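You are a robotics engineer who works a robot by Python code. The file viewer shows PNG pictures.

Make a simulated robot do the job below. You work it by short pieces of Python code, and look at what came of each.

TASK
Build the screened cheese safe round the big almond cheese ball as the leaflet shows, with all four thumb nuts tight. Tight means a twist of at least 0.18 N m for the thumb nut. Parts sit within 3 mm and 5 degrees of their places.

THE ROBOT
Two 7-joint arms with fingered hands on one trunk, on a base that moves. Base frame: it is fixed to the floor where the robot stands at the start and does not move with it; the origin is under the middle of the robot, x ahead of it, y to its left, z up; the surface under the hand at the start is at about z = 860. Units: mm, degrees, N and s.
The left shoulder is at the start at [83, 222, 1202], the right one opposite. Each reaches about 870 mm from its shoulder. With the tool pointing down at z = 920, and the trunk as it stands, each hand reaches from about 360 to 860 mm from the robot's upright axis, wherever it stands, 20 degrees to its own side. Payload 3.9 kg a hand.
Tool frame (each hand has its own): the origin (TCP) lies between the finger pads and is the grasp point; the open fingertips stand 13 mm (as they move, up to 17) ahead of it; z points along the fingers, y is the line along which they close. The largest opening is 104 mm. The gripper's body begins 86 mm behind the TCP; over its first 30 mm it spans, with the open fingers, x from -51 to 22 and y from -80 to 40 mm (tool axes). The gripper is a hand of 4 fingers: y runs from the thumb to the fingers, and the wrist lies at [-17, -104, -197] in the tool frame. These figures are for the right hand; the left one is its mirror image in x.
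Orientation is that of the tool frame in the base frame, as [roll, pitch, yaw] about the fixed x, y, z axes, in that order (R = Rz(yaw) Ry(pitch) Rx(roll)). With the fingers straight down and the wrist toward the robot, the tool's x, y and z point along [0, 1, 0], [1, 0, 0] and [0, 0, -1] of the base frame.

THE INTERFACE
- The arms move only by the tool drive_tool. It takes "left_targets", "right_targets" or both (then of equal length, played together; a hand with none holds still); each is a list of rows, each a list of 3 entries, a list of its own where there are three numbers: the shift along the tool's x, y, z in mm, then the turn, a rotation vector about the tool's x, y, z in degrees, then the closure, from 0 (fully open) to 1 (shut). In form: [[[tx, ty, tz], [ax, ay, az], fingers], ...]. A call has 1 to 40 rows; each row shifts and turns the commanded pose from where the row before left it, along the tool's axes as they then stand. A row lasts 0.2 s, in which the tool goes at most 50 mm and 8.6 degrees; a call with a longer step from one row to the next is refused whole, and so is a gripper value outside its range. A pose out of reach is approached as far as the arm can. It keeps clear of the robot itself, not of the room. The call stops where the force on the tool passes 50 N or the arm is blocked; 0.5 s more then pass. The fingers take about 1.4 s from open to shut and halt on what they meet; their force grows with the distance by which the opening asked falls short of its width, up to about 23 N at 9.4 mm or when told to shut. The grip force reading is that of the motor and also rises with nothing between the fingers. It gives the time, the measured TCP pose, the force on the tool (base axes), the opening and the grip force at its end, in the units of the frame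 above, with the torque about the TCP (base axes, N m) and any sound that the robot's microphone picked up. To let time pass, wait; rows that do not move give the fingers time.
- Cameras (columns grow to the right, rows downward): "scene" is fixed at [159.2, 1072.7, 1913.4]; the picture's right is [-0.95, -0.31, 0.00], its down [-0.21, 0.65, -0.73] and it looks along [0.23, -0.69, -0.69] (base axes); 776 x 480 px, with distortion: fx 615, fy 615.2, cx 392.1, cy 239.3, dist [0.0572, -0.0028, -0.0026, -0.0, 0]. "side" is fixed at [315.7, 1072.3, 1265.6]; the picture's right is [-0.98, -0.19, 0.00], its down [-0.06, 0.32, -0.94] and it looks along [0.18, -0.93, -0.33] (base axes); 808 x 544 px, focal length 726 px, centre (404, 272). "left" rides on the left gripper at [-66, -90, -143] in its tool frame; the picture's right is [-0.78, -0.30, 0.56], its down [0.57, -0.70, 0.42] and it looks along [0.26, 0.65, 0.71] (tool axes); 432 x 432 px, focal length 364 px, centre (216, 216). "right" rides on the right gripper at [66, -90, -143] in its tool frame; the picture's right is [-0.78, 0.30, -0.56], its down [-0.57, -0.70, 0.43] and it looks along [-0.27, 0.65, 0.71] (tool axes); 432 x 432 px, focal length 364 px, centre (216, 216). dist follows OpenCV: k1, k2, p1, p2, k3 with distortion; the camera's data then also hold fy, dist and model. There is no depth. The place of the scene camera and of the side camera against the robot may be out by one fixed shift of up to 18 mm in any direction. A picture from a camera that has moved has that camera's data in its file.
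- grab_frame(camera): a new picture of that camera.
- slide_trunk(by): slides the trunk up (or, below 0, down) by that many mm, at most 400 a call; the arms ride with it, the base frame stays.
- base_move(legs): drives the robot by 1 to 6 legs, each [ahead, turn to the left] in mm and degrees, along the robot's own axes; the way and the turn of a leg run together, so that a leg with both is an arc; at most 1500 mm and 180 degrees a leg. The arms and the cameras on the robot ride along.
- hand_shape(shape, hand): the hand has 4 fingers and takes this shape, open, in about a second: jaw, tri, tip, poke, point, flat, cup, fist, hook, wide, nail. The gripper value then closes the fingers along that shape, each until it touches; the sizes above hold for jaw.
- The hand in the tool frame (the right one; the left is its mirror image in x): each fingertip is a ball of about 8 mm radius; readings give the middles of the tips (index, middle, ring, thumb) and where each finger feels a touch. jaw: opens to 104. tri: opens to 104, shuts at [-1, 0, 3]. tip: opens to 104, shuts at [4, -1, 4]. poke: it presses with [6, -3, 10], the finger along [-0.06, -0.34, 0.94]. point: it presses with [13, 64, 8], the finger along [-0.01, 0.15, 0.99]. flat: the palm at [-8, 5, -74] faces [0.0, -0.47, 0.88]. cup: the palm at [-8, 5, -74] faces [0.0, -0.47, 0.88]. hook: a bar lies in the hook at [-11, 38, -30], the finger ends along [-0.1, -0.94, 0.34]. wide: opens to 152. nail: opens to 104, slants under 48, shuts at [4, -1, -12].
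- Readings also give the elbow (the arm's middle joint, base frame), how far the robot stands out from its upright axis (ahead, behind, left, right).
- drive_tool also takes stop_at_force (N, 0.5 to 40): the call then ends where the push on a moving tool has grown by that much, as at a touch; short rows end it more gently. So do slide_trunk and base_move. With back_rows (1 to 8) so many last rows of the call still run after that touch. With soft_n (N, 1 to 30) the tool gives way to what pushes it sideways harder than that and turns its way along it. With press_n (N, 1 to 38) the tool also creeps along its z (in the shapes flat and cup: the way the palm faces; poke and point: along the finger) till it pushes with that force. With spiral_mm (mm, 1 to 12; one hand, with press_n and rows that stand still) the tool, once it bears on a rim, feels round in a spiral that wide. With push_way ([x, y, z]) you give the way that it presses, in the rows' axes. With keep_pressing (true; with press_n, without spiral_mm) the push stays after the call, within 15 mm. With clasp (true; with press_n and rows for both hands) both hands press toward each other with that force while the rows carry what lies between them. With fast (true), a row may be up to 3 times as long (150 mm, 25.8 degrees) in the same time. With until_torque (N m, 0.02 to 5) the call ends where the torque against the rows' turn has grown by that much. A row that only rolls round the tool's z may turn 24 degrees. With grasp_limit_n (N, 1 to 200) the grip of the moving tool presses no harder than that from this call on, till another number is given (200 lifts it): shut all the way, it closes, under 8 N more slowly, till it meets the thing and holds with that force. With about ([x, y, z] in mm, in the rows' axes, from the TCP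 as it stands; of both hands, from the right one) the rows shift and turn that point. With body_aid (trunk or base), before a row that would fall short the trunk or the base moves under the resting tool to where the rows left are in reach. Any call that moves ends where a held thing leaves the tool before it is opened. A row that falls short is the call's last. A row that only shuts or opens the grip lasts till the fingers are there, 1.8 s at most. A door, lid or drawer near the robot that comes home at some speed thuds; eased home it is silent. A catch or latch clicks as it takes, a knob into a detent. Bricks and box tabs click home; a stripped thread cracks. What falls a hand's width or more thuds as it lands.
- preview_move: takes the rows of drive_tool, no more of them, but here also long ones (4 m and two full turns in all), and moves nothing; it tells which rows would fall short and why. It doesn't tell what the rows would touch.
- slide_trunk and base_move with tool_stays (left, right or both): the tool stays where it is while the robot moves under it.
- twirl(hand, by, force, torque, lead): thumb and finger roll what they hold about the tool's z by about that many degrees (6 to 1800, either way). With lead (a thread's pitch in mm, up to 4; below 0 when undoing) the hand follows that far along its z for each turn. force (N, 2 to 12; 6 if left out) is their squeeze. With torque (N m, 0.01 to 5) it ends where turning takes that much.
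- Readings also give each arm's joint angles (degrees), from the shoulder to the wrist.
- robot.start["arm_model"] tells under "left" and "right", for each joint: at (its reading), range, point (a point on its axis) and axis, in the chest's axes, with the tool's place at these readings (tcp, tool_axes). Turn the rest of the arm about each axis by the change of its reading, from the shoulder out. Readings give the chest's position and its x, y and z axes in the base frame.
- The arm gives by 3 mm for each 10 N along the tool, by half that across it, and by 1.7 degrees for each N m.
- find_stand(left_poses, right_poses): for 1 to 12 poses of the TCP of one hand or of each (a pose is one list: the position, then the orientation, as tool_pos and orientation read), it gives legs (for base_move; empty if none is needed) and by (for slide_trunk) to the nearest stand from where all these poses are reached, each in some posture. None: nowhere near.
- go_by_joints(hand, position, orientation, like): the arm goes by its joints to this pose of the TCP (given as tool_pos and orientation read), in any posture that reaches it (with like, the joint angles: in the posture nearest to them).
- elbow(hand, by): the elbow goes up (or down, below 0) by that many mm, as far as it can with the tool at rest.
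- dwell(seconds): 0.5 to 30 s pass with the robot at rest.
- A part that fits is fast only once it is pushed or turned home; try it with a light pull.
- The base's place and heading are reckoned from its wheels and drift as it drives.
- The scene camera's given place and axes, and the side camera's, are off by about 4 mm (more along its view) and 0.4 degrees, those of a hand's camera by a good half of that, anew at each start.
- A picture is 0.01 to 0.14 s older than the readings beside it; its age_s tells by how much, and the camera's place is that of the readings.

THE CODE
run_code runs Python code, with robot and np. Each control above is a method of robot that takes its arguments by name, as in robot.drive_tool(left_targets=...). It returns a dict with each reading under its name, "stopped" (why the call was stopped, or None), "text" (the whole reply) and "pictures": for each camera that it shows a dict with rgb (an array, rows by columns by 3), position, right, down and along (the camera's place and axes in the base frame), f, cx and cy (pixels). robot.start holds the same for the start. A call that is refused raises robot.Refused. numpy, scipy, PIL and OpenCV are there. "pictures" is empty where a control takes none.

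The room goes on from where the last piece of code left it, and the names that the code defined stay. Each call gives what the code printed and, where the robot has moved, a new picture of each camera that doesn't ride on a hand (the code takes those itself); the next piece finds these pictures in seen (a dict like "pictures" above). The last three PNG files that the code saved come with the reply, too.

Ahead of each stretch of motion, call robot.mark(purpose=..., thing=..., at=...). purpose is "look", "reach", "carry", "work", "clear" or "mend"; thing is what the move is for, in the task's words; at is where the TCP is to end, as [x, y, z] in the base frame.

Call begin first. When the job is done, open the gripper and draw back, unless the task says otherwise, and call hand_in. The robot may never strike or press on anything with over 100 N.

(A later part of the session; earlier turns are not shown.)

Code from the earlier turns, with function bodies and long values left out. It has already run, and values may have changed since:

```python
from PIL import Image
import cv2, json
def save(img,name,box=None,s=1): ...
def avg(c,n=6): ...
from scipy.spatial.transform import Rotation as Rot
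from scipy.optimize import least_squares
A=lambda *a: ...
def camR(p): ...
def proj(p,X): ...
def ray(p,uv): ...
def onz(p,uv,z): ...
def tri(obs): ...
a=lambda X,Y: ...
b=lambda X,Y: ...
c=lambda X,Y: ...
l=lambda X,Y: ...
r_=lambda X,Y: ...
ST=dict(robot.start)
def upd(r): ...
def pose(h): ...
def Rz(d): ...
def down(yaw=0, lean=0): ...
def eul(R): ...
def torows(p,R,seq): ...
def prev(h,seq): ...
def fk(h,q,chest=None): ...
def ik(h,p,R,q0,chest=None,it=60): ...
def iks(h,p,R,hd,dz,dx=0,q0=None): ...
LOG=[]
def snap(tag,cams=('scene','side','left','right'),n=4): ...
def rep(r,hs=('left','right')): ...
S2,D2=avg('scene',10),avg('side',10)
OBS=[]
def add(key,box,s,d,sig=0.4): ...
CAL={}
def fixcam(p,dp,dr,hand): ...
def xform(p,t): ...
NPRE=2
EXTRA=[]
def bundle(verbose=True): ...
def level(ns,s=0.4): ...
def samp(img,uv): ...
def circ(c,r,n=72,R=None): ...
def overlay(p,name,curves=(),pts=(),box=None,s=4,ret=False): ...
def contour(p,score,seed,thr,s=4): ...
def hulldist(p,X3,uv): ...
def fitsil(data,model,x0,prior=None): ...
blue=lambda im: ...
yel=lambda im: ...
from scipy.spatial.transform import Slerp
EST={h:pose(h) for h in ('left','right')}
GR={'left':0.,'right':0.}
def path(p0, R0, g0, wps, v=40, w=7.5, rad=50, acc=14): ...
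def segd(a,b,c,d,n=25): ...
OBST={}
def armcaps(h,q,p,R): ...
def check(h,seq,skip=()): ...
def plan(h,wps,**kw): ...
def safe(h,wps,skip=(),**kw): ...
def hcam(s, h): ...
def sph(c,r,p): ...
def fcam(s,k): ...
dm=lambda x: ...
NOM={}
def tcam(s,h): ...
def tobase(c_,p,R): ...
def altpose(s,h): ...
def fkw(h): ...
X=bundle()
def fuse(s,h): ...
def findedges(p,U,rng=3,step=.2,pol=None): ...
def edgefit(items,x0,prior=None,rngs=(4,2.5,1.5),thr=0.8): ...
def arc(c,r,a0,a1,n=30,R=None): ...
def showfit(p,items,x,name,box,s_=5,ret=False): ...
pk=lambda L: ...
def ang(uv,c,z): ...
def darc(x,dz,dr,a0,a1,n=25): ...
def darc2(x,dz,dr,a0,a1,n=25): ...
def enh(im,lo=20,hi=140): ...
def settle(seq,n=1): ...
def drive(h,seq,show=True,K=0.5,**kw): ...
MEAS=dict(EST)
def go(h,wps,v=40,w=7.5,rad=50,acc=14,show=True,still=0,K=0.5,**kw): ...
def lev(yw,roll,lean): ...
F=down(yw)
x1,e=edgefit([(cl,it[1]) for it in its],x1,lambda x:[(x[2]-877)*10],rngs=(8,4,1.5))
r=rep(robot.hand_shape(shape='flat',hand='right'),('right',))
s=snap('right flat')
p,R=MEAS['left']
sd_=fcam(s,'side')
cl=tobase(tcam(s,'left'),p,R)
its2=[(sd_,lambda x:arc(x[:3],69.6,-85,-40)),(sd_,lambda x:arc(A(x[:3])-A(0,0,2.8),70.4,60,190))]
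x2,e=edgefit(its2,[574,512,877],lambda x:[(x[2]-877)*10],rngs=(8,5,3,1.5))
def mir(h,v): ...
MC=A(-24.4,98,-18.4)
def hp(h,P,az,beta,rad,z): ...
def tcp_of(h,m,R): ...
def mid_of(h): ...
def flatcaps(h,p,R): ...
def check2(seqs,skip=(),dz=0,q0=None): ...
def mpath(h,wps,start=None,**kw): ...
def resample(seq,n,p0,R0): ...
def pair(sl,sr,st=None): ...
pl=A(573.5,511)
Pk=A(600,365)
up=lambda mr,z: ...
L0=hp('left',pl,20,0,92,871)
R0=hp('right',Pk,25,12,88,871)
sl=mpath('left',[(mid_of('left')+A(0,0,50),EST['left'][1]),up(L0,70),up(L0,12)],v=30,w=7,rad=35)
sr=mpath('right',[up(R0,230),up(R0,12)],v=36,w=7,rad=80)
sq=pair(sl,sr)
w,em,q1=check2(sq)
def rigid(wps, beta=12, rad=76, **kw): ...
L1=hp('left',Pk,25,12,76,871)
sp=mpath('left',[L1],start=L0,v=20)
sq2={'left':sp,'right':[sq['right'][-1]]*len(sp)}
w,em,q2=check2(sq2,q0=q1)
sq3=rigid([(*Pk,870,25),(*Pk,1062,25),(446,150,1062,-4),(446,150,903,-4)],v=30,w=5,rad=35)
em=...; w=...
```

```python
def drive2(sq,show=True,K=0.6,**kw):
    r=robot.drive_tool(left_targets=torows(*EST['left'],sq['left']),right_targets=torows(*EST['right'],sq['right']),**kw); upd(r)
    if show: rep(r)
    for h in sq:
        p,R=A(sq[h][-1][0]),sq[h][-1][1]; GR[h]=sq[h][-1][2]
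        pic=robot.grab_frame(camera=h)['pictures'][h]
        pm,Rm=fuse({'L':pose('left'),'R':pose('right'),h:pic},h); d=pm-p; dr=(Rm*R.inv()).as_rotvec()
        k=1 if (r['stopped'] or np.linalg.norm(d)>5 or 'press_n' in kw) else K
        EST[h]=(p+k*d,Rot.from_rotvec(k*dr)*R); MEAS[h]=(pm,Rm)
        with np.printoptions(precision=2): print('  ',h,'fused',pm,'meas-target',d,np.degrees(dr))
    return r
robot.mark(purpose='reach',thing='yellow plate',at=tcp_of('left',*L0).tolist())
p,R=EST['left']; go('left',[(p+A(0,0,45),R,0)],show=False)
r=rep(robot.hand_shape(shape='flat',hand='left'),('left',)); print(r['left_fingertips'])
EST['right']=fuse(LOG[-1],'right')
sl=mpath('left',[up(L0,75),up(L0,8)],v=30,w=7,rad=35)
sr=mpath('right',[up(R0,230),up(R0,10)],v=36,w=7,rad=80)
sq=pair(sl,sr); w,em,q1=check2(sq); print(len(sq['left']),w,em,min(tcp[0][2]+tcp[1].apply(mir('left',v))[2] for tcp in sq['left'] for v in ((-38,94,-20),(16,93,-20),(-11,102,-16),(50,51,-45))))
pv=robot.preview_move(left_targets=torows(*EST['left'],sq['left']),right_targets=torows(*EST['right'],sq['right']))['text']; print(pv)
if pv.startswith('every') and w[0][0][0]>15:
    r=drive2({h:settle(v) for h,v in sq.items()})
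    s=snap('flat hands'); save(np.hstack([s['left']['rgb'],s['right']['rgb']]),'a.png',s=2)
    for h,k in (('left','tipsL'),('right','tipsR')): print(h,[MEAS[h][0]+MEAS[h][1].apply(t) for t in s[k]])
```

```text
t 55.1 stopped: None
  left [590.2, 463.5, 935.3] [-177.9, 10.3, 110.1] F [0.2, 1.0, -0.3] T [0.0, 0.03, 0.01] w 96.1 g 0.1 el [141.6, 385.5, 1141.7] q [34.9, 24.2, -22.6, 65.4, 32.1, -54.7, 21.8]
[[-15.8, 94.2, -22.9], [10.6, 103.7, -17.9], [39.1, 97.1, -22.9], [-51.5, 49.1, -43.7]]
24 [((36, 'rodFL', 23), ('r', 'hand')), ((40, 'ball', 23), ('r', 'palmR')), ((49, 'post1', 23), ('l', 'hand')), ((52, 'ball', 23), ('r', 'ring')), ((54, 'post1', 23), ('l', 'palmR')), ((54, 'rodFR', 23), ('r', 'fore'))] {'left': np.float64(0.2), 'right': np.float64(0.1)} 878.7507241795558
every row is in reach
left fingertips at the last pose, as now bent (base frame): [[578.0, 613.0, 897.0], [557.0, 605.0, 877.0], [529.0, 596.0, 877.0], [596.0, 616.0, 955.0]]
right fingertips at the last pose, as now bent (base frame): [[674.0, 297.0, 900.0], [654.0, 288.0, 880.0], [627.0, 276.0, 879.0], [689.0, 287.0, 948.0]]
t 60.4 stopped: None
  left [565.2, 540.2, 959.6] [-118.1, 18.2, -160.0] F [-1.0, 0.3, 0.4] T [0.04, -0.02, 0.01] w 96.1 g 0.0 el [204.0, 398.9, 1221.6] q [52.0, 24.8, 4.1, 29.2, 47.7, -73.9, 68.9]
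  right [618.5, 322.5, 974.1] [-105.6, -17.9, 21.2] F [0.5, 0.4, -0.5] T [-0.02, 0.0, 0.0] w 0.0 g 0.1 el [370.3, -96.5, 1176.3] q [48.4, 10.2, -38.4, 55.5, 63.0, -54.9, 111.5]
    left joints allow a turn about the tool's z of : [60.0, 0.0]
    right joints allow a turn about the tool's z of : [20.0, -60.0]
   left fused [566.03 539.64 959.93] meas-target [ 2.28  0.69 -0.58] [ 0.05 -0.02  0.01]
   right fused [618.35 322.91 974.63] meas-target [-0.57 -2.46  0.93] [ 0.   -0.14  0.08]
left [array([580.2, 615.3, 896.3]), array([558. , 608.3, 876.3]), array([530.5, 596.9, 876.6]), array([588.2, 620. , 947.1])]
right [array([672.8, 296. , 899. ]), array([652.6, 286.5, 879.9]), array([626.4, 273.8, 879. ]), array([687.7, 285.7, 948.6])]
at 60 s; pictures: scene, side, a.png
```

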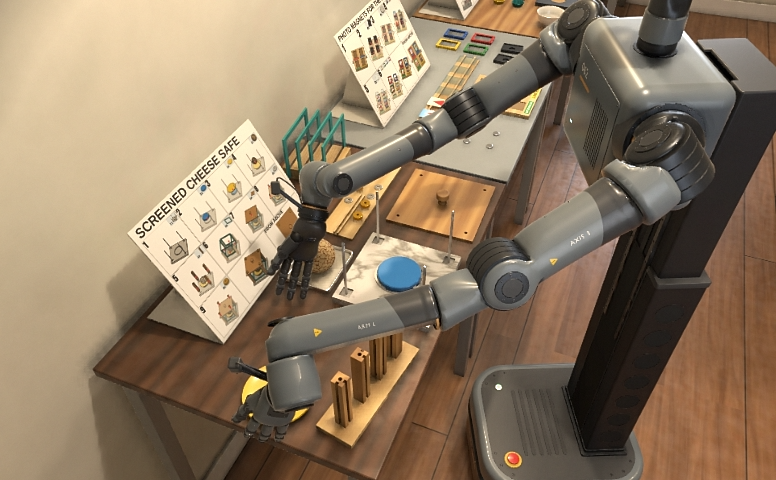

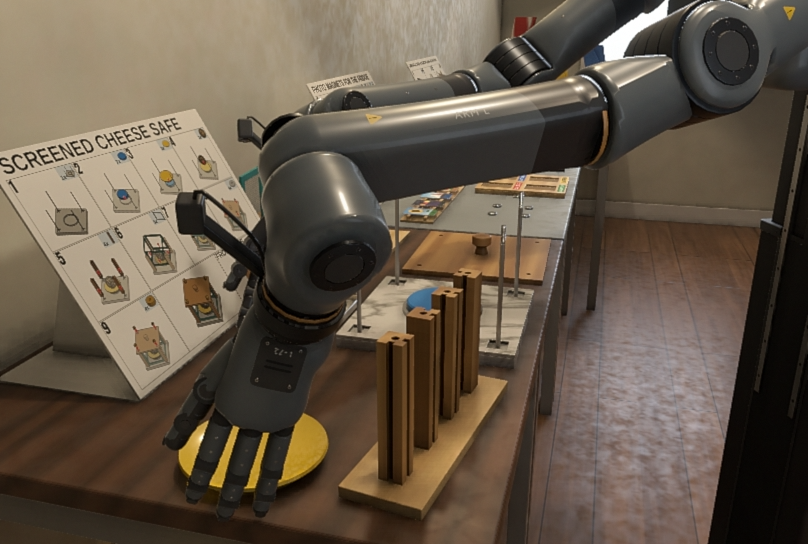

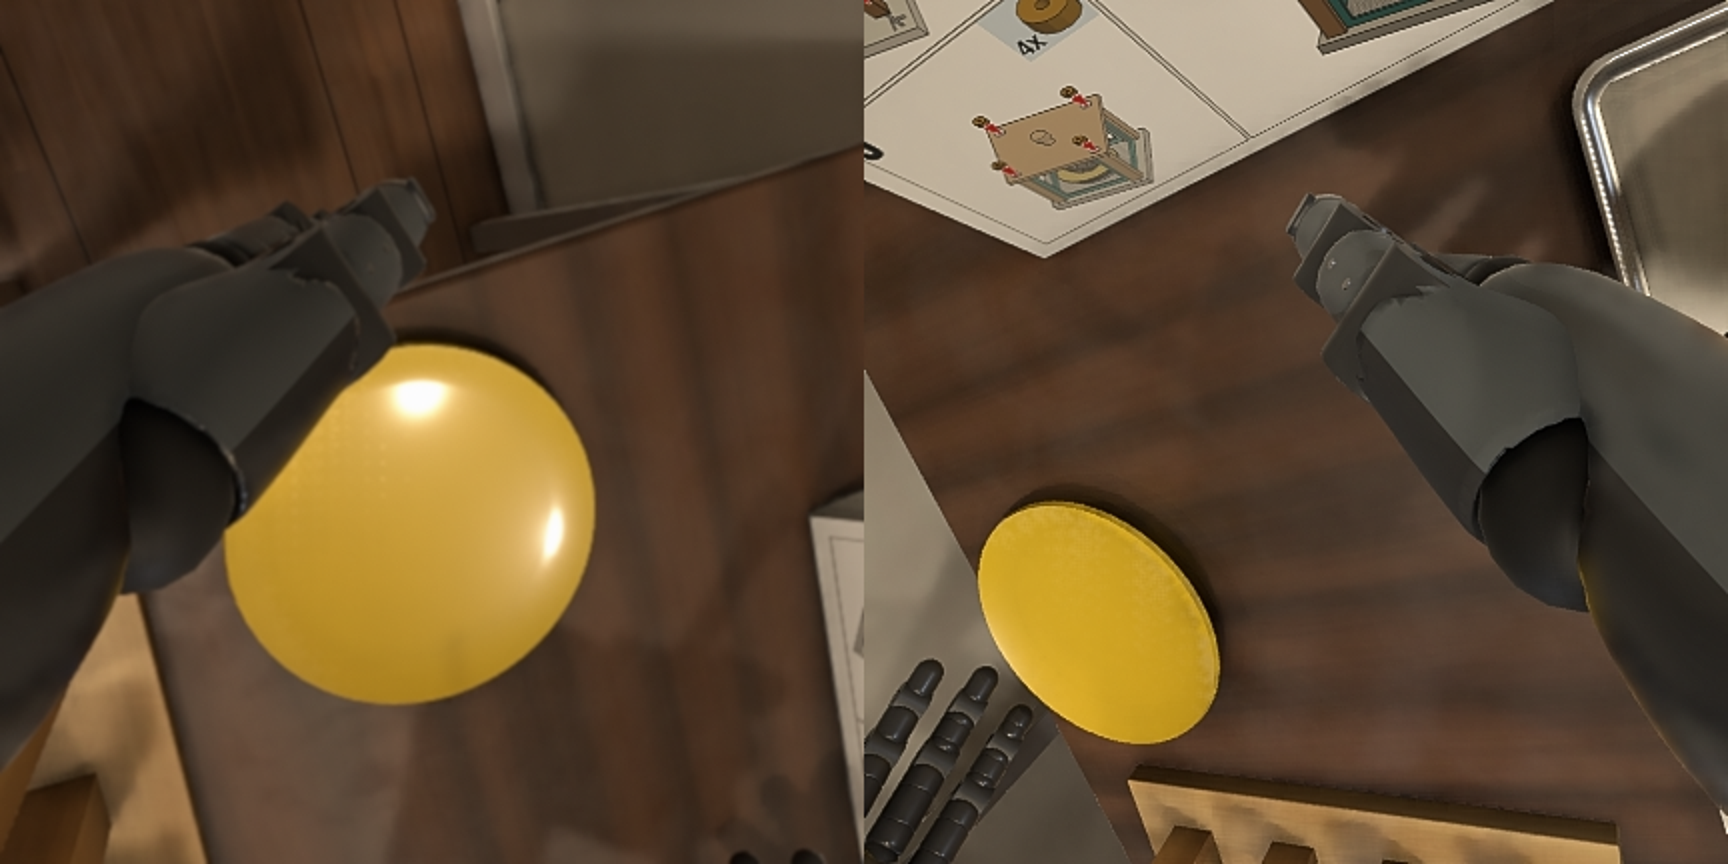

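```python
MCs={'left':A(-24.85,100.4,-20.4),'right':MC}
def tcp_of(h,m,R): return m-R.apply(mir(h,MCs[h]))
def mid_of(h): return EST[h][0]+EST[h][1].apply(mir(h,MCs[h]))
cl=tobase(tcam(s,'left'),*MEAS['left']); cr=tobase(tcam(s,'right'),*MEAS['right'])
for c_ in (cl,cr):
    x1,e=edgefit([(c_,lambda x:arc(A(x[:3])-A(0,0,1),70.3,-160,20))],[573.5,511,877],lambda x:[(x[2]-877)*10],rngs=(4,2,1.5)); print(x1,e)
sl=mpath('left',[hp('left',pl,20,0,84,872.3),hp('left',(584,460),15,3,76,872),hp('left',Pk,25,12,76,871.5)],v=17,w=4,rad=10,acc=6)
sr=mpath('right',[hp('right',Pk,25,12,84,871.5)],v=10)
sq=pair(sl,sr); w,em,q1=check2(sq); print(len(sq['left']),w,em)
pv=robot.preview_move(left_targets=torows(*EST['left'],sq['left']),right_targets=torows(*EST['right'],sq['right']))['text']; print(pv)
if pv.startswith('every') and w[0][0][0]>15:
    robot.mark(purpose='carry',thing='yellow plate',at=sq['left'][-1][0].tolist())
    r=drive2({h:settle(v) for h,v in sq.items()})
    s=snap('plate pushed'); save(np.hstack([s['left']['rgb'],s['right']['rgb']]),'a.png',s=2)
    for h,k in (('left','tipsL'),('right','tipsR')): print(h,[MEAS[h][0]+MEAS[h][1].apply(t) for t in s[k]])
```

```text
[570.6 514.9 877. ] 0.33964561792405124
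[572.4 506.2 877. ] 0.27828163606518375
13 [((30, 'post1', 7), ('l', 'hand')), ((34, 'rodFL', 12), ('r', 'hand')), ((39, 'ball', 12), ('r', 'palmR')), ((39, 'post1', 6), ('l', 'palmR')), ((51, 'ball', 0), ('r', 'ring')), ((51, 'post2', 12), ('l', 'fore'))] {'left': np.float64(0.2), 'right': 0}
every row is in reach
left fingertips at the last pose, as now bent (base frame): [[600.0, 454.0, 890.0], [581.0, 441.0, 870.0], [555.0, 428.0, 871.0], [604.0, 470.0, 939.0]]
right fingertips at the last pose, as now bent (base frame): [[672.0, 302.0, 889.0], [652.0, 293.0, 870.0], [625.0, 281.0, 870.0], [687.0, 292.0, 938.0]]
t 63.7 stopped: None
  left [586.8, 392.1, 965.8] [-105.6, 17.8, -151.1] F [0.4, 1.2, 0.0] T [0.02, 0.01, 0.02] w 96.1 g 0.0 el [140.2, 345.4, 1120.2] q [30.3, 13.4, 0.5, 68.4, 48.1, -75.4, 93.7]
  right [616.7, 330.6, 964.2] [-105.7, -17.9, 21.1] F [-0.2, -0.1, 0.8] T [-0.07, -0.05, 0.01] w 0.0 g 0.0 el [369.5, -83.3, 1174.0] q [49.6, 8.2, -38.7, 51.2, 63.5, -53.3, 109.9]
    left_touch : [None, [11.7, 99.8, -14.4], None, None]
    right_touch : [None, [-16.2, 114.3, -17.9], None, None]
    left joints allow a turn about the tool's z of : [100.0, -40.0]
    right joints allow a turn about the tool's z of : [10.0, -60.0]
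   left fused [586.75 392.83 965.79] meas-target [-1.27  1.04 -0.24] [ 0.14 -0.01  0.06]
   right fused [616.78 330.5  964.2 ] meas-target [-0.45  1.5  -0.  ] [-0.07 -0.18  0.  ]
left [array([600.4, 456.3, 889.9]), array([580.8, 442.9, 871.1]), array([554.1, 430.8, 871.2]), array([603.6, 471.1, 939.3])]
right [array([671.3, 303.4, 888.6]), array([651.6, 295. , 869.5]), array([624.9, 281.3, 868.7]), array([686.1, 293.1, 938.3])]
at 64 s; pictures: scene, side, a.png
```

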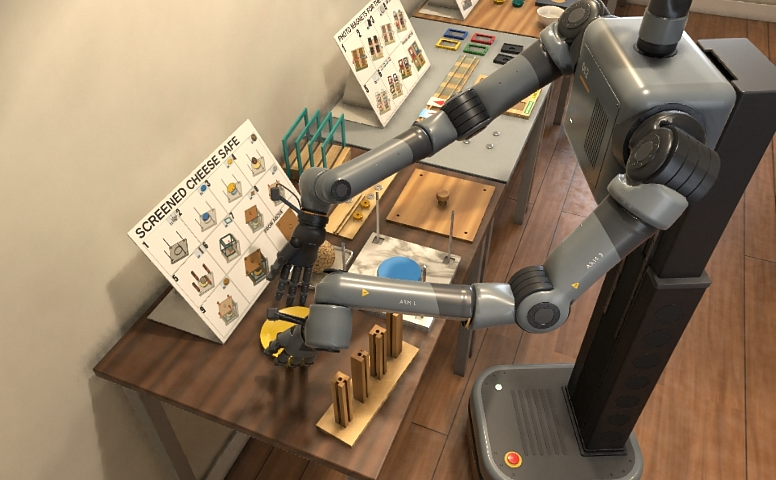

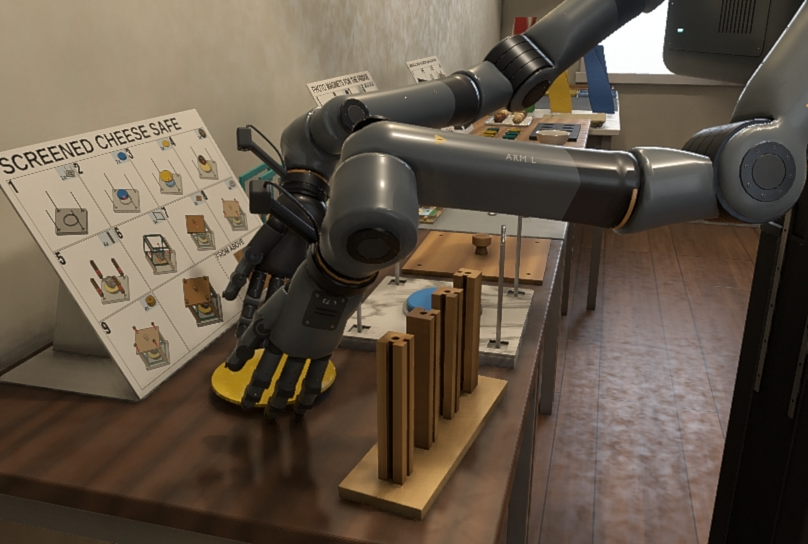

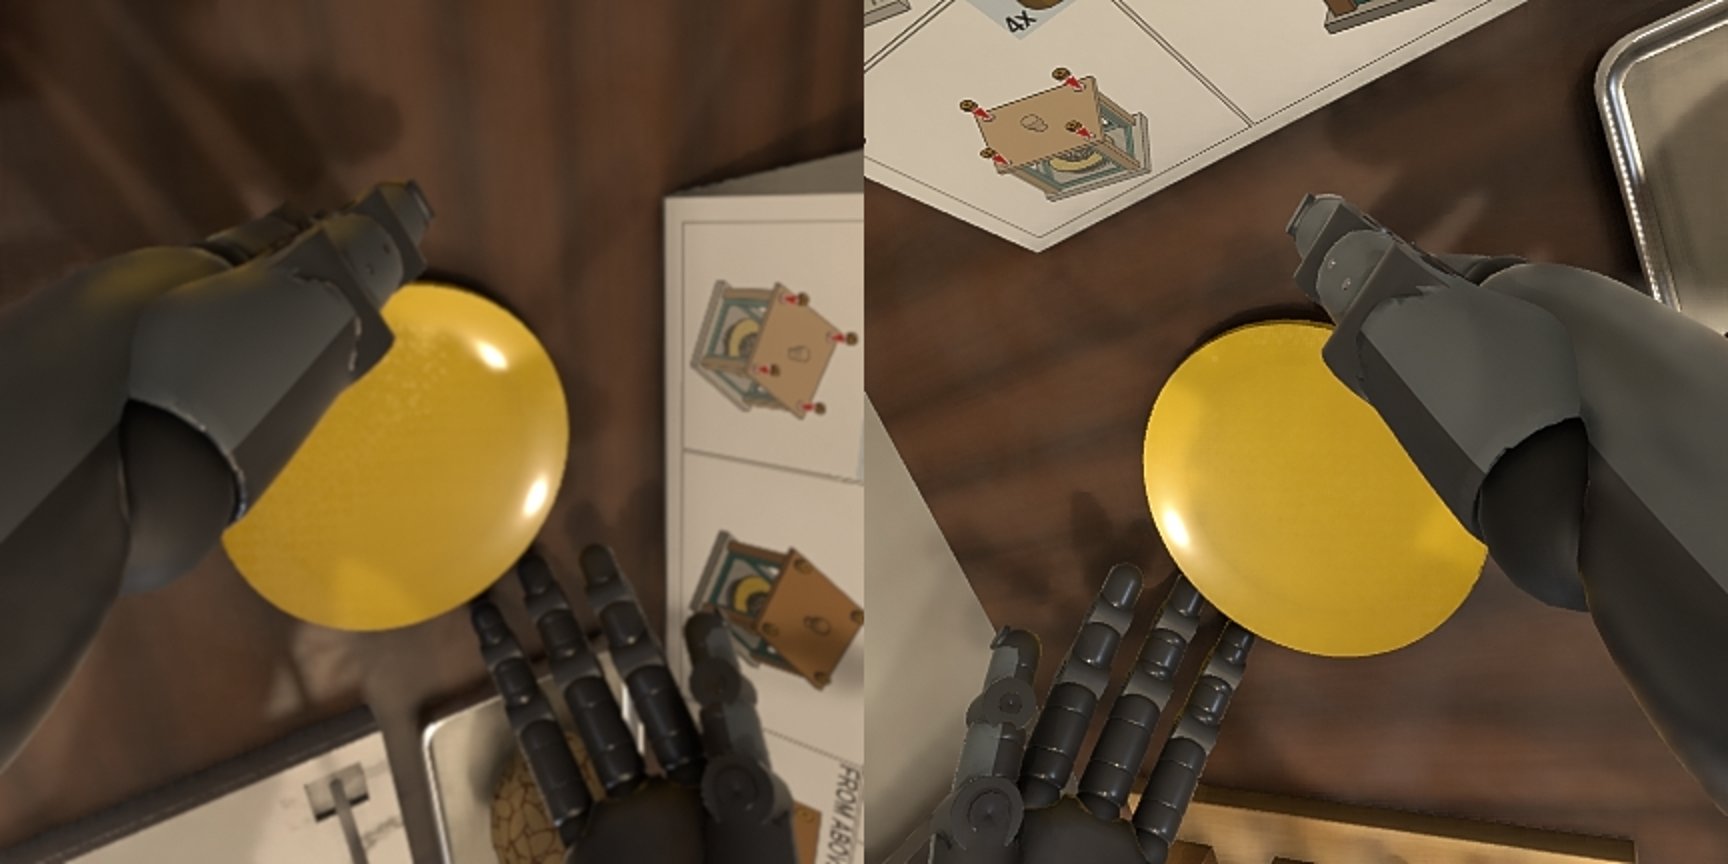

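```python
def refine(img,uv,w=4):
    g=cv2.cvtColor(img,cv2.COLOR_RGB2GRAY).astype(np.float32); c_=np.float32([[A(uv)-.5]])
    cv2.cornerSubPix(g,c_,(w,w),(-1,-1),(3,40,.01)); return c_[0,0]+.5
def camof(key):
    if isinstance(key,str): return CAL['C'][key]
    s_=LOG[key[0]]; return tobase(tcam(s_,key[1]),*fuse(s_,key[1]))
def tiles(items,name,r=12,s=10,cols=7):
    T=[]
    for key,n,uv in items:
        im=camof(key)['rgb']; M=np.float32([[s,0,(r-uv[0]+.5)*s-.5],[0,s,(r-uv[1]+.5)*s-.5]])
        t=cv2.warpAffine(im,M,(2*r*s,2*r*s),flags=cv2.INTER_CUBIC); t=np.clip((t/255.)**.8*290,0,255).astype(np.uint8)
        cv2.drawMarker(t,(r*s,r*s),(255,0,0),cv2.MARKER_CROSS,12,1); cv2.putText(t,f'{key[0]}{key[1][0]} {n}',(3,14),0,.5,(0,255,0),1); T.append(t)
    while len(T)%cols: T.append(T[0]*0)
    Image.fromarray(np.vstack([np.hstack(T[i:i+cols]) for i in range(0,len(T),cols)])).save(name)
for i,s_ in enumerate(LOG): print(i,s_['tag'],end='; ')
cand=[]
for key,ns in [((9,'left'),['LBL']),((10,'left'),['LBL']),((14,'left'),['LBL']),((15,'left'),['LBL']),((20,'left'),['LBL']),((20,'right'),['LBL','pbFL']),((21,'left'),['LBL','sFL','bFL']),((21,'right'),['LBL'])]:
    c_=camof(key)
    for n in ns:
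        u=proj(c_,CAL['X'][n]); cand.append((key,n,u))
tiles(cand,'a.png',r=14,s=10,cols=6)
```

```text
0 start; 1 up; 2 turned; 3 over disc; 4 at disc; 5 disc gripped; 6 disc over ring; 7 disc set; 8 disc released; 9 over plate; 10 at plate; 11 plate gripped; 12 plate gripped; 13 plate lifted; 14 plate down; 15 at plate 2; 16 plate gripped 2; 17 plate gripped 3; 18 plate lifted 2; 19 right flat; 20 flat hands; 21 plate pushed;
at 64 s; pictures: a.png
```

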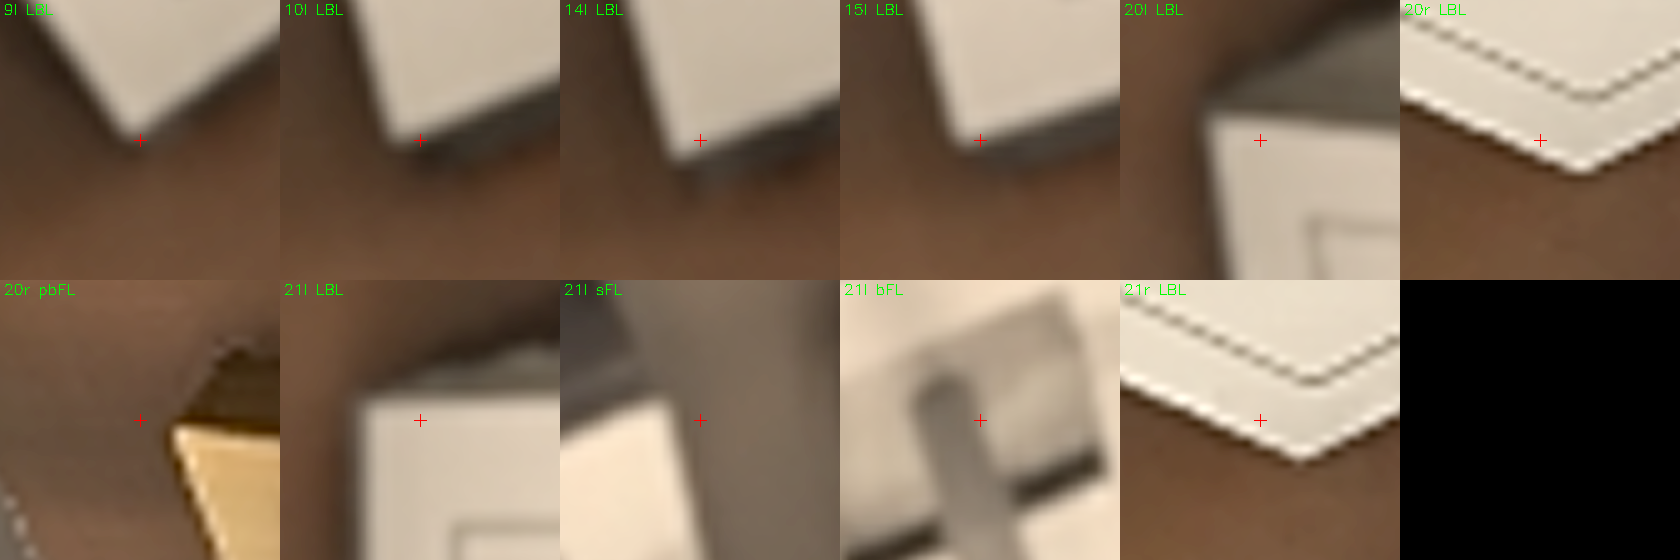

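```python
def addpx(key,n,uv,sig=0.4):
    OBS[:]=[o for o in OBS if not(o[0]==key and o[1]==n)]; OBS.append((key,n,A(uv),sig))
for (key,n,u),d in zip(cand,[(-.7,.6),(-2.9,1),(-2.4,2.6),(-2.1,1.4),(-5.7,-2.6),(4.2,3.7),(3,.4),(-6.4,-1.9),(-3.2,-2.4),(-3.8,-2.2),(4.2,4.5)]): addpx(key,n,u+A(d))
def platefit(c_,x0,a0,a1,rngs=(8,4,2,1.5)):
    x,e=edgefit([(c_,lambda x:arc(A(x[:3])-A(0,0,1),70.3,a0,a1,50))],x0,rngs=rngs); return x,e
s20=LOG[20]
for key,rg in (((20,'left'),(-180,60)),((20,'right'),(-170,170))):
    c_=camof(key); x,e=platefit(c_,[572,511,877],*rg); print(key,x,e); addpx(key,'plateB',proj(c_,x),0.5)
addpx('side','plateB',proj(CAL['C']['side'],A(574.6,510.8,877)),0.5)
for key,rg in (((21,'left'),(-150,50)),((21,'right'),(-30,180))):
    c_=camof(key); x,e=platefit(c_,[600,365,877],*rg); print(key,x,e); addpx(key,'plateC',proj(c_,x),0.5)
EXTRA.append(lambda Pn,C:[(Pn['plateB'][2]-Pn['plateC'][2])/.3,(Pn['plateB'][2]-Pn['sFL'][2]+2.3)/1.])
def rawcam(k):
    s_=LOG[k[0]]; q=tobase(NOM[k[1]],*fuse(s_,k[1])); q['rgb']=s_[k[1]]['rgb']; return q
from scipy.sparse import lil_matrix
def bundle(verbose=True,psig=(.7,.08)):
    keys=sorted({o[0] for o in OBS if isinstance(o[0],tuple)})
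    names=sorted({o[1] for o in OBS if sum(x[1]==o[1] for x in OBS)>1})
    raw={'scene':S2,'side':D2,**{k:rawcam(k) for k in keys}}
    X0=np.array([CAL['X'][n] if n in CAL['X'] else tri([(raw[o[0]],o[2]) for o in OBS if o[1]==n])[0] for n in names])
    sig=np.r_[[10]*3,[4]*3,[.4]*3,[4]*3,[.4]*3,[2.3]*3,[.3]*3,[2.3]*3,[.3]*3,[2,2,.3],np.tile([psig[0]]*3+[psig[1]]*3,len(keys))]
    n0=len(sig); idx={n:i for i,n in enumerate(names)}
    G={}
    for k in raw:
        g=[o for o in OBS if o[0]==k and o[1] in idx]
        if g: G[k]=(np.array([idx[o[1]] for o in g],int),np.array([o[2] for o in g]),np.array([o[3] for o in g]))
    cache={}
    def cams(x):
        C={}
        for k in raw:
            if k=='scene': v=np.r_[x[0:3]+x[3:6],x[6:9],x[27:30]]
            elif k=='side': v=np.r_[x[0:3]+x[9:12],x[12:15],x[27:30]]
            else:
                i=keys.index(k); o=15 if k[1]=='left' else 21; v=np.r_[x[o:o+6]+x[30+6*i:36+6*i],x[27:30] if k[0]<NPRE else np.zeros(3)]
            t=(k,v.tobytes())
            if t not in cache: cache[t]=xform(fixcam(raw[k],v[:3],v[3:6],isinstance(k,tuple)),v[6:])
            C[k]=cache[t]
        return C
    def res(x):
        C=cams(x); X=x[n0:].reshape(-1,3); out=[x[:n0]/sig]
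        for k,(ii,uv,s) in G.items(): out.append(((proj(C[k],X[ii])-uv)/s[:,None]).ravel())
        Pn={n:X[i] for n,i in idx.items()}
        for f in EXTRA: out.append(np.atleast_1d(f(Pn,C)))
        return np.concatenate(out)
    x0=np.r_[np.zeros(n0),X0.ravel()]; x0[:30]=CAL['x'][:30]
    sol=least_squares(res,x0,loss='soft_l1',f_scale=2.0,x_scale='jac',max_nfev=12,ftol=1e-4)
    x=sol.x; C=cams(x); X={n:x[n0+3*i:n0+3*i+3] for n,i in idx.items()}
    sd=np.sqrt(np.diag(np.linalg.inv(sol.jac.T@sol.jac)))
    CAL.update(x=x[:n0],C=C,X=X,sd={n:sd[n0+3*i:n0+3*i+3] for n,i in idx.items()},left=x[15:21],right=x[21:27])
    if verbose:
        with np.printoptions(precision=2):
            print('cost',sol.cost,len(sol.fun)-len(x),'shift',x[:3],'scene',x[3:9],'side',x[9:15],'\nleft',x[15:21],sd[15:21],'\nright',x[21:27],sd[21:27],'odo',x[27:30])
            for i,k in enumerate(keys):
                if verbose>1 or np.abs(x[30+6*i:33+6*i]).max()>1.2: print(k,x[30+6*i:36+6*i])
        for o in OBS:
            if o[1] in X:
                e=proj(C[o[0]],X[o[1]])-o[2]
                if np.abs(e).max()>1: print('  big',o[0],o[1],e)
    return X
Xold=X; X=bundle(2)
for n in ('rFL','rFR','rNL','rNR','p1','p4','LBL','w1','s4L','plateB','plateC','sFL'): print(n,X[n],X[n]-Xold.get(n,X[n]),CAL['sd'][n])
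```

```text
(20, 'left') [571.5 511.5 872.6] 0.06218738281120999
(20, 'right') [571.4 508.4 874.6] 0.33906833420715543
(21, 'left') [605.7 368.4 872.6] 0.080521728590392
(21, 'right') [603.  372.  870.8] 0.06330410578674754
cost 62.47408084781706 256 shift [ 3.95 -1.75 -3.51] scene [ 0.73  0.62 -0.4   0.03 -0.22  0.01] side [-0.26 -1.06 -0.33  0.12  0.08  0.17] 
left [-0.57  0.72  0.2   0.17 -0.02 -0.14] [0.78 0.74 0.99 0.11 0.1  0.1 ] 
right [-0.07 -0.52 -0.58 -0.2  -0.34 -0.16] [1.18 1.24 1.14 0.14 0.15 0.12] odo [-0.04  0.72 -0.01]
(0, 'left') [-0.34 -0.01  0.37  0.01  0.05  0.03]
(0, 'right') [ 0.21 -0.21 -0.38 -0.03 -0.02 -0.  ]
(1, 'left') [-0.26  0.04 -0.39  0.01  0.04 -0.  ]
(1, 'right') [-0.06  0.34  0.63  0.02 -0.01 -0.  ]
(2, 'left') [-0.07  0.09  0.24  0.05  0.03  0.04]
(2, 'right') [-0.15  0.14  0.37  0.01  0.01  0.01]
(5, 'left') [-0.47  0.07  0.37  0.    0.03  0.  ]
(6, 'left') [ 0.38 -0.31 -0.02 -0.03 -0.04 -0.02]
(9, 'left') [ 0.03  0.36  0.08  0.03 -0.   -0.  ]
(10, 'left') [ 0.4   0.47  0.15  0.03 -0.01 -0.01]
(14, 'left') [ 0.17 -0.13 -0.12 -0.01 -0.01 -0.  ]
(15, 'left') [ 0.2   0.09  0.02  0.01 -0.01 -0.  ]
(20, 'left') [ 1.86  0.81 -0.2   0.06 -0.11 -0.02]
(20, 'right') [-1.38 -0.44 -0.8  -0.01  0.11 -0.03]
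(21, 'left') [ 1.64  0.51 -0.8   0.05 -0.12 -0.03]
(21, 'right') [-0.95 -0.95 -0.68 -0.07  0.07  0.02]
  big scene rFR [0.2 1. ]
rFL [ 541.9  234.  1031.8] [-0.4  0.2 -0.1] [0.8 0.8 0.9]
rFR [ 529.3   53.5 1031.9] [-0.2  0.2 -0.1] [1.  0.9 0.9]
rNL [ 362.4  246.2 1031.7] [-0.3 -0.  -0.1] [0.9 1.3 1. ]
rNR [ 349.    66.7 1031.5] [-0.2 -0.1 -0.1] [1.1 1.6 1. ]
p1 [ 433.1  526.5 1007.5] [-0.5  0.3  0. ] [0.8 0.8 1. ]
p4 [ 391.8  350.8 1007.6] [-0.4  0.2  0. ] [0.9 1.3 1. ]
LBL [736.5 435.3 864.9] [-1.4  0.8 -0.3] [0.8 0.5 0.8]
w1 [ 621.5 -236.6  870. ] [-0.1  0.  -0.2] [1.4 1.1 1. ]
s4L [ 736.8 -116.1  995.1] [-0.   0.  -0.2] [1.3 0.9 1.1]
plateB [573.5 510.5 876.9] [0. 0. 0.] [0.8 0.7 0.9]
plateC [607.  369.  877.1] [0. 0. 0.] [0.8 0.6 0.9]
sFL [567.5 255.9 879. ] [-0.1  0.  -0.3] [0.8 0.8 0.9]
at 64 s; pictures: none, as the robot has not moved
```

```python
Pk=A(607,369); 
sl=mpath('left',[hp('left',Pk,25,12,78,871.2)],v=6,acc=4); sr=mpath('right',[hp('right',Pk,25,12,78,872)],v=6,acc=4)
sq=pair(sl,sr)
robot.mark(purpose='reach',thing='yellow plate',at=sq['right'][-1][0].tolist())
r=drive2(sq,show=False)
still=[[[0,0,0],[0,0,0],0]]*8
def about(P): p,R=EST['right']; return R.inv().apply(A(P)-p).tolist()
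r=drive2({h:[(*EST[h],0)]*8 for h in EST},press_n=5,clasp=True,about=about((*Pk,872)))
s=snap('plate clasped',n=2); save(np.hstack([s['left']['rgb'],s['right']['rgb']]),'a.png',s=2)
for h,k in (('left','tipsL'),('right','tipsR')): print(h,s[k].tolist(),[MEAS[h][0]+MEAS[h][1].apply(t) for t in s[k]])
```

```text
left fused [592.81 396.64 965.46] meas-target [-1.37 -0.96 -0.27] [ 0.15 -0.06  0.03]
   right fused [622.39 338.5  965.25] meas-target [0.69 0.06 0.55] [-0.03 -0.1   0.03]
t 67.0 stopped: None
  left [597.7, 387.3, 964.7] [-106.0, 17.8, -151.1] F [-0.4, 2.6, -1.3] T [0.21, 0.06, -0.01] w 96.1 g 0.1 el [151.9, 343.4, 1127.2] q [32.4, 12.9, -0.2, 65.6, 47.5, -74.2, 93.8]
  right [618.5, 345.8, 965.1] [-106.2, -17.6, 21.3] F [1.6, -3.3, 2.5] T [-0.45, -0.27, 0.01] w 0.0 g 0.1 el [372.0, -59.8, 1194.5] q [53.7, 4.8, -38.7, 43.9, 64.6, -52.2, 108.2]
    left_mean force : [-0.93, 1.6, 0.36]
    left_touch : [None, [12.1, 101.1, -16.0], [36.4, 92.0, -20.0], None]
    right_mean force : [0.84, -1.42, 0.7]
    right_touch : [None, [-15.4, 114.4, -19.8], [-36.7, 92.1, -23.3], None]
    left joints allow a turn about the tool's z of : [100.0, -30.0]
    right joints allow a turn about the tool's z of : [10.0, -50.0]
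   left fused [597.51 387.41 964.92] meas-target [ 4.15 -9.61 -0.65] [0.38 0.28 0.05]
   right fused [617.74 346.54 965.51] meas-target [-4.38  8.06  0.48] [-0.66 -0.06  0.04]
left [[-17.4, 95.3, -24.1], [11.4, 104.1, -18.8], [38.6, 96.9, -23.8], [-42.0, 56.1, -47.0]] [array([610.8, 451.3, 889.4]), array([590.7, 437.2, 871.1]), array([564.5, 425.9, 870.7]), array([614.2, 465.9, 938.8])]
right [[15.9, 93.5, -20.4], [-10.2, 106.0, -21.8], [-38.8, 97.8, -24.9], [40.8, 55.0, -46.7]] [array([672.2, 318.7, 890.2]), array([654. , 306.5, 871.2]), array([626.4, 295. , 870.9]), array([687.1, 309. , 939.9])]
at 67 s; pictures: scene, side, a.png
```

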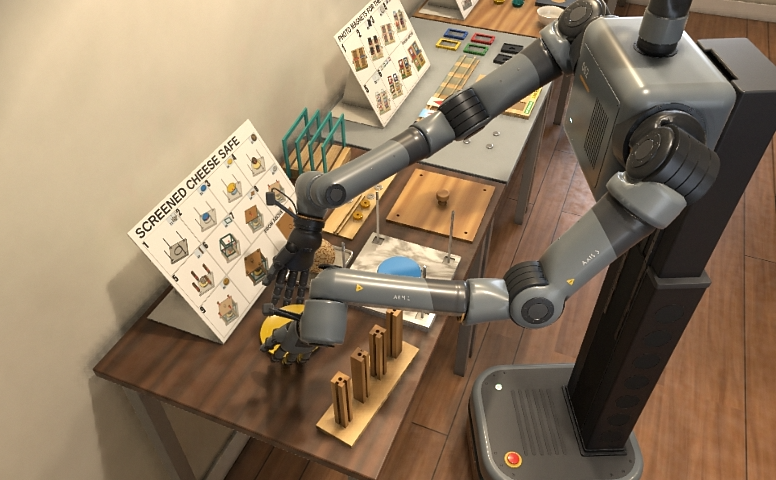

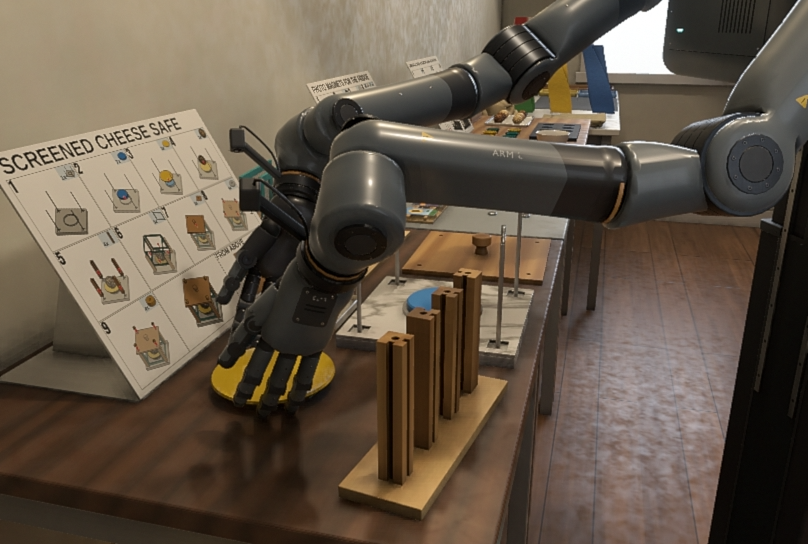

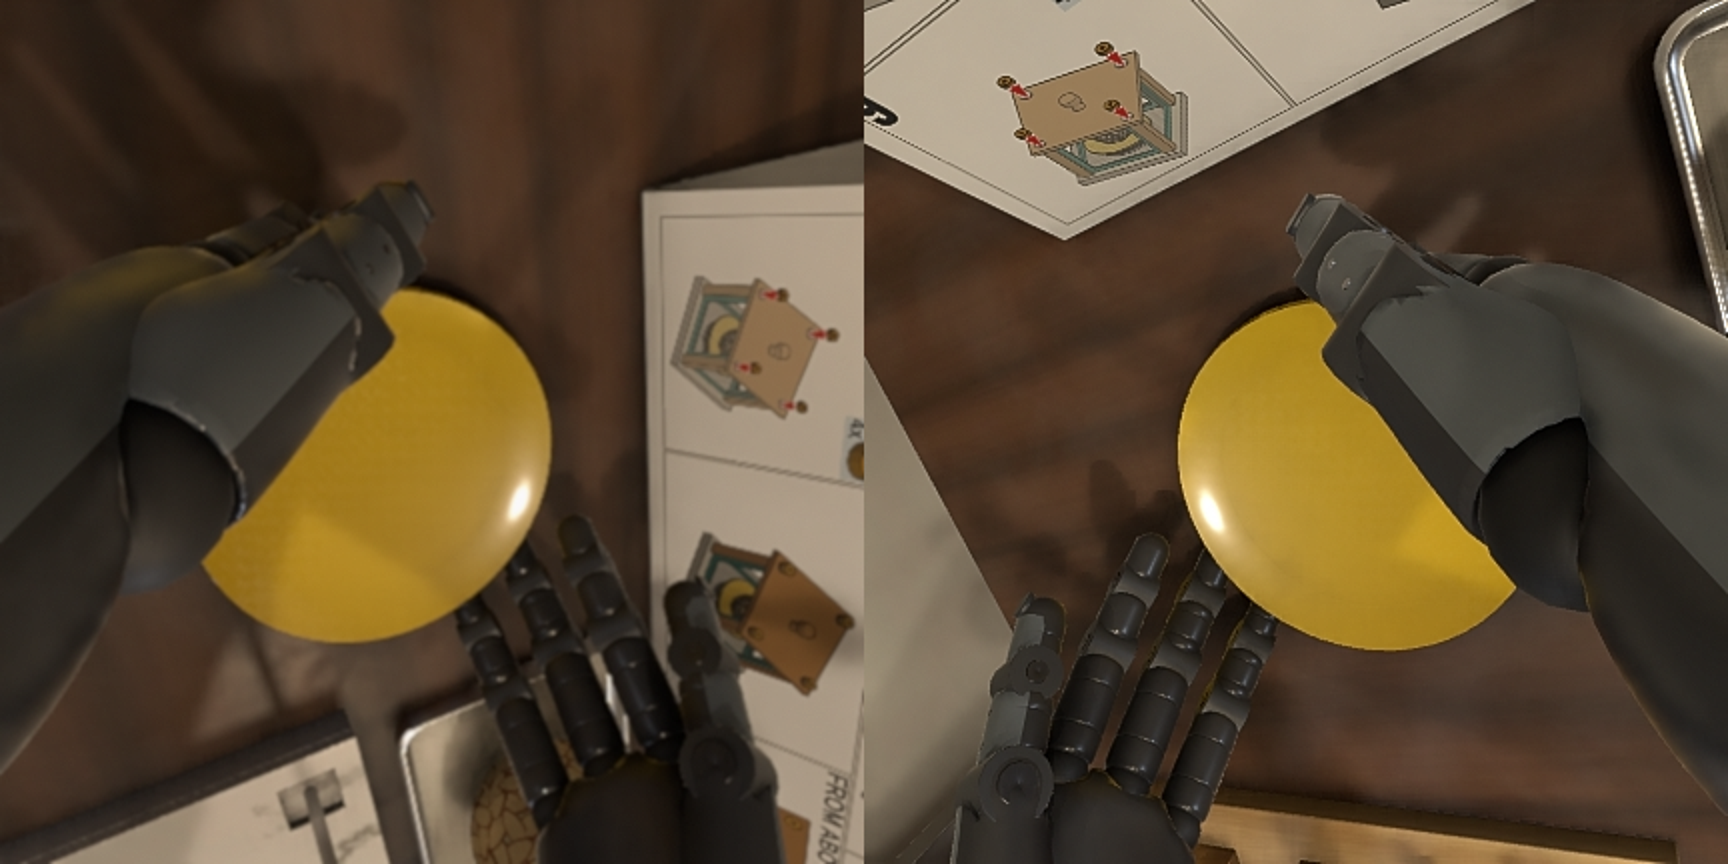

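```python
robot.mark(purpose='carry',thing='yellow plate',at=(EST['right'][0]+A(0,0,14)).tolist())
sq={h:[(EST[h][0]+A(0,0,z),EST[h][1],0) for z in (1.5,3.5,6,10,14,14,14)] for h in EST}
r=drive2(sq,press_n=5,clasp=True,about=about((*Pk,872)))
s=snap('plate up',n=2); save(np.hstack([s['left']['rgb'],s['right']['rgb']]),'a.png',s=2); save(s['side']['rgb'],'b.png',(190,300,370,440),7)
for h,k in (('left','tipsL'),('right','tipsR')): print(h,s[k].tolist(),[MEAS[h][0]+MEAS[h][1].apply(t) for t in s[k]])
```

```text
t 68.9 stopped: None
  left [598.9, 385.7, 978.5] [-106.2, 17.8, -151.3] F [-2.4, 2.9, -1.2] T [0.26, 0.1, -0.03] w 96.1 g 0.0 el [146.0, 342.0, 1125.4] q [32.2, 12.9, -0.1, 68.2, 46.9, -76.0, 95.6]
  right [618.0, 348.4, 978.5] [-106.0, -17.5, 21.3] F [1.1, -2.4, -0.7] T [-0.24, -0.11, 0.03] w 0.0 g 0.1 el [370.4, -67.7, 1190.4] q [53.1, 5.8, -38.4, 47.6, 63.4, -53.8, 110.7]
    left_mean force : [-1.27, 2.69, -0.54]
    left_touch : [None, [11.7, 98.9, -16.7], [37.7, 89.0, -20.8], None]
    right_mean force : [1.68, -2.93, -0.65]
    right_touch : [None, [-11.4, 92.7, -24.2], [-36.7, 81.9, -28.3], None]
    left joints allow a turn about the tool's z of : [100.0, -40.0]
    right joints allow a turn about the tool's z of : [10.0, -60.0]
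   left fused [598.65 385.67 979.08] meas-target [ 1.14 -1.74  0.16] [ 0.09 -0.   -0.09]
   right fused [617.62 349.12 978.17] meas-target [-0.12  2.59 -1.34] [ 0.13  0.18 -0.05]
left [[-17.4, 95.3, -24.1], [10.5, 106.1, -19.0], [38.6, 96.4, -22.5], [-42.0, 56.1, -47.0]] [array([612. , 449.6, 903.6]), array([592.8, 436.9, 883.9]), array([566.3, 423.1, 885.1]), array([615.4, 464.2, 953.1])]
right [[15.8, 93.2, -19.8], [-10.9, 106.3, -19.6], [-39.1, 96.6, -23.1], [40.8, 55.0, -46.7]] [array([671.4, 322. , 902.7]), array([652.5, 311. , 882.6]), array([624.8, 299.5, 883.9]), array([686.8, 311.6, 952.3])]
at 69 s; pictures: scene, side, a.png, b.png
```

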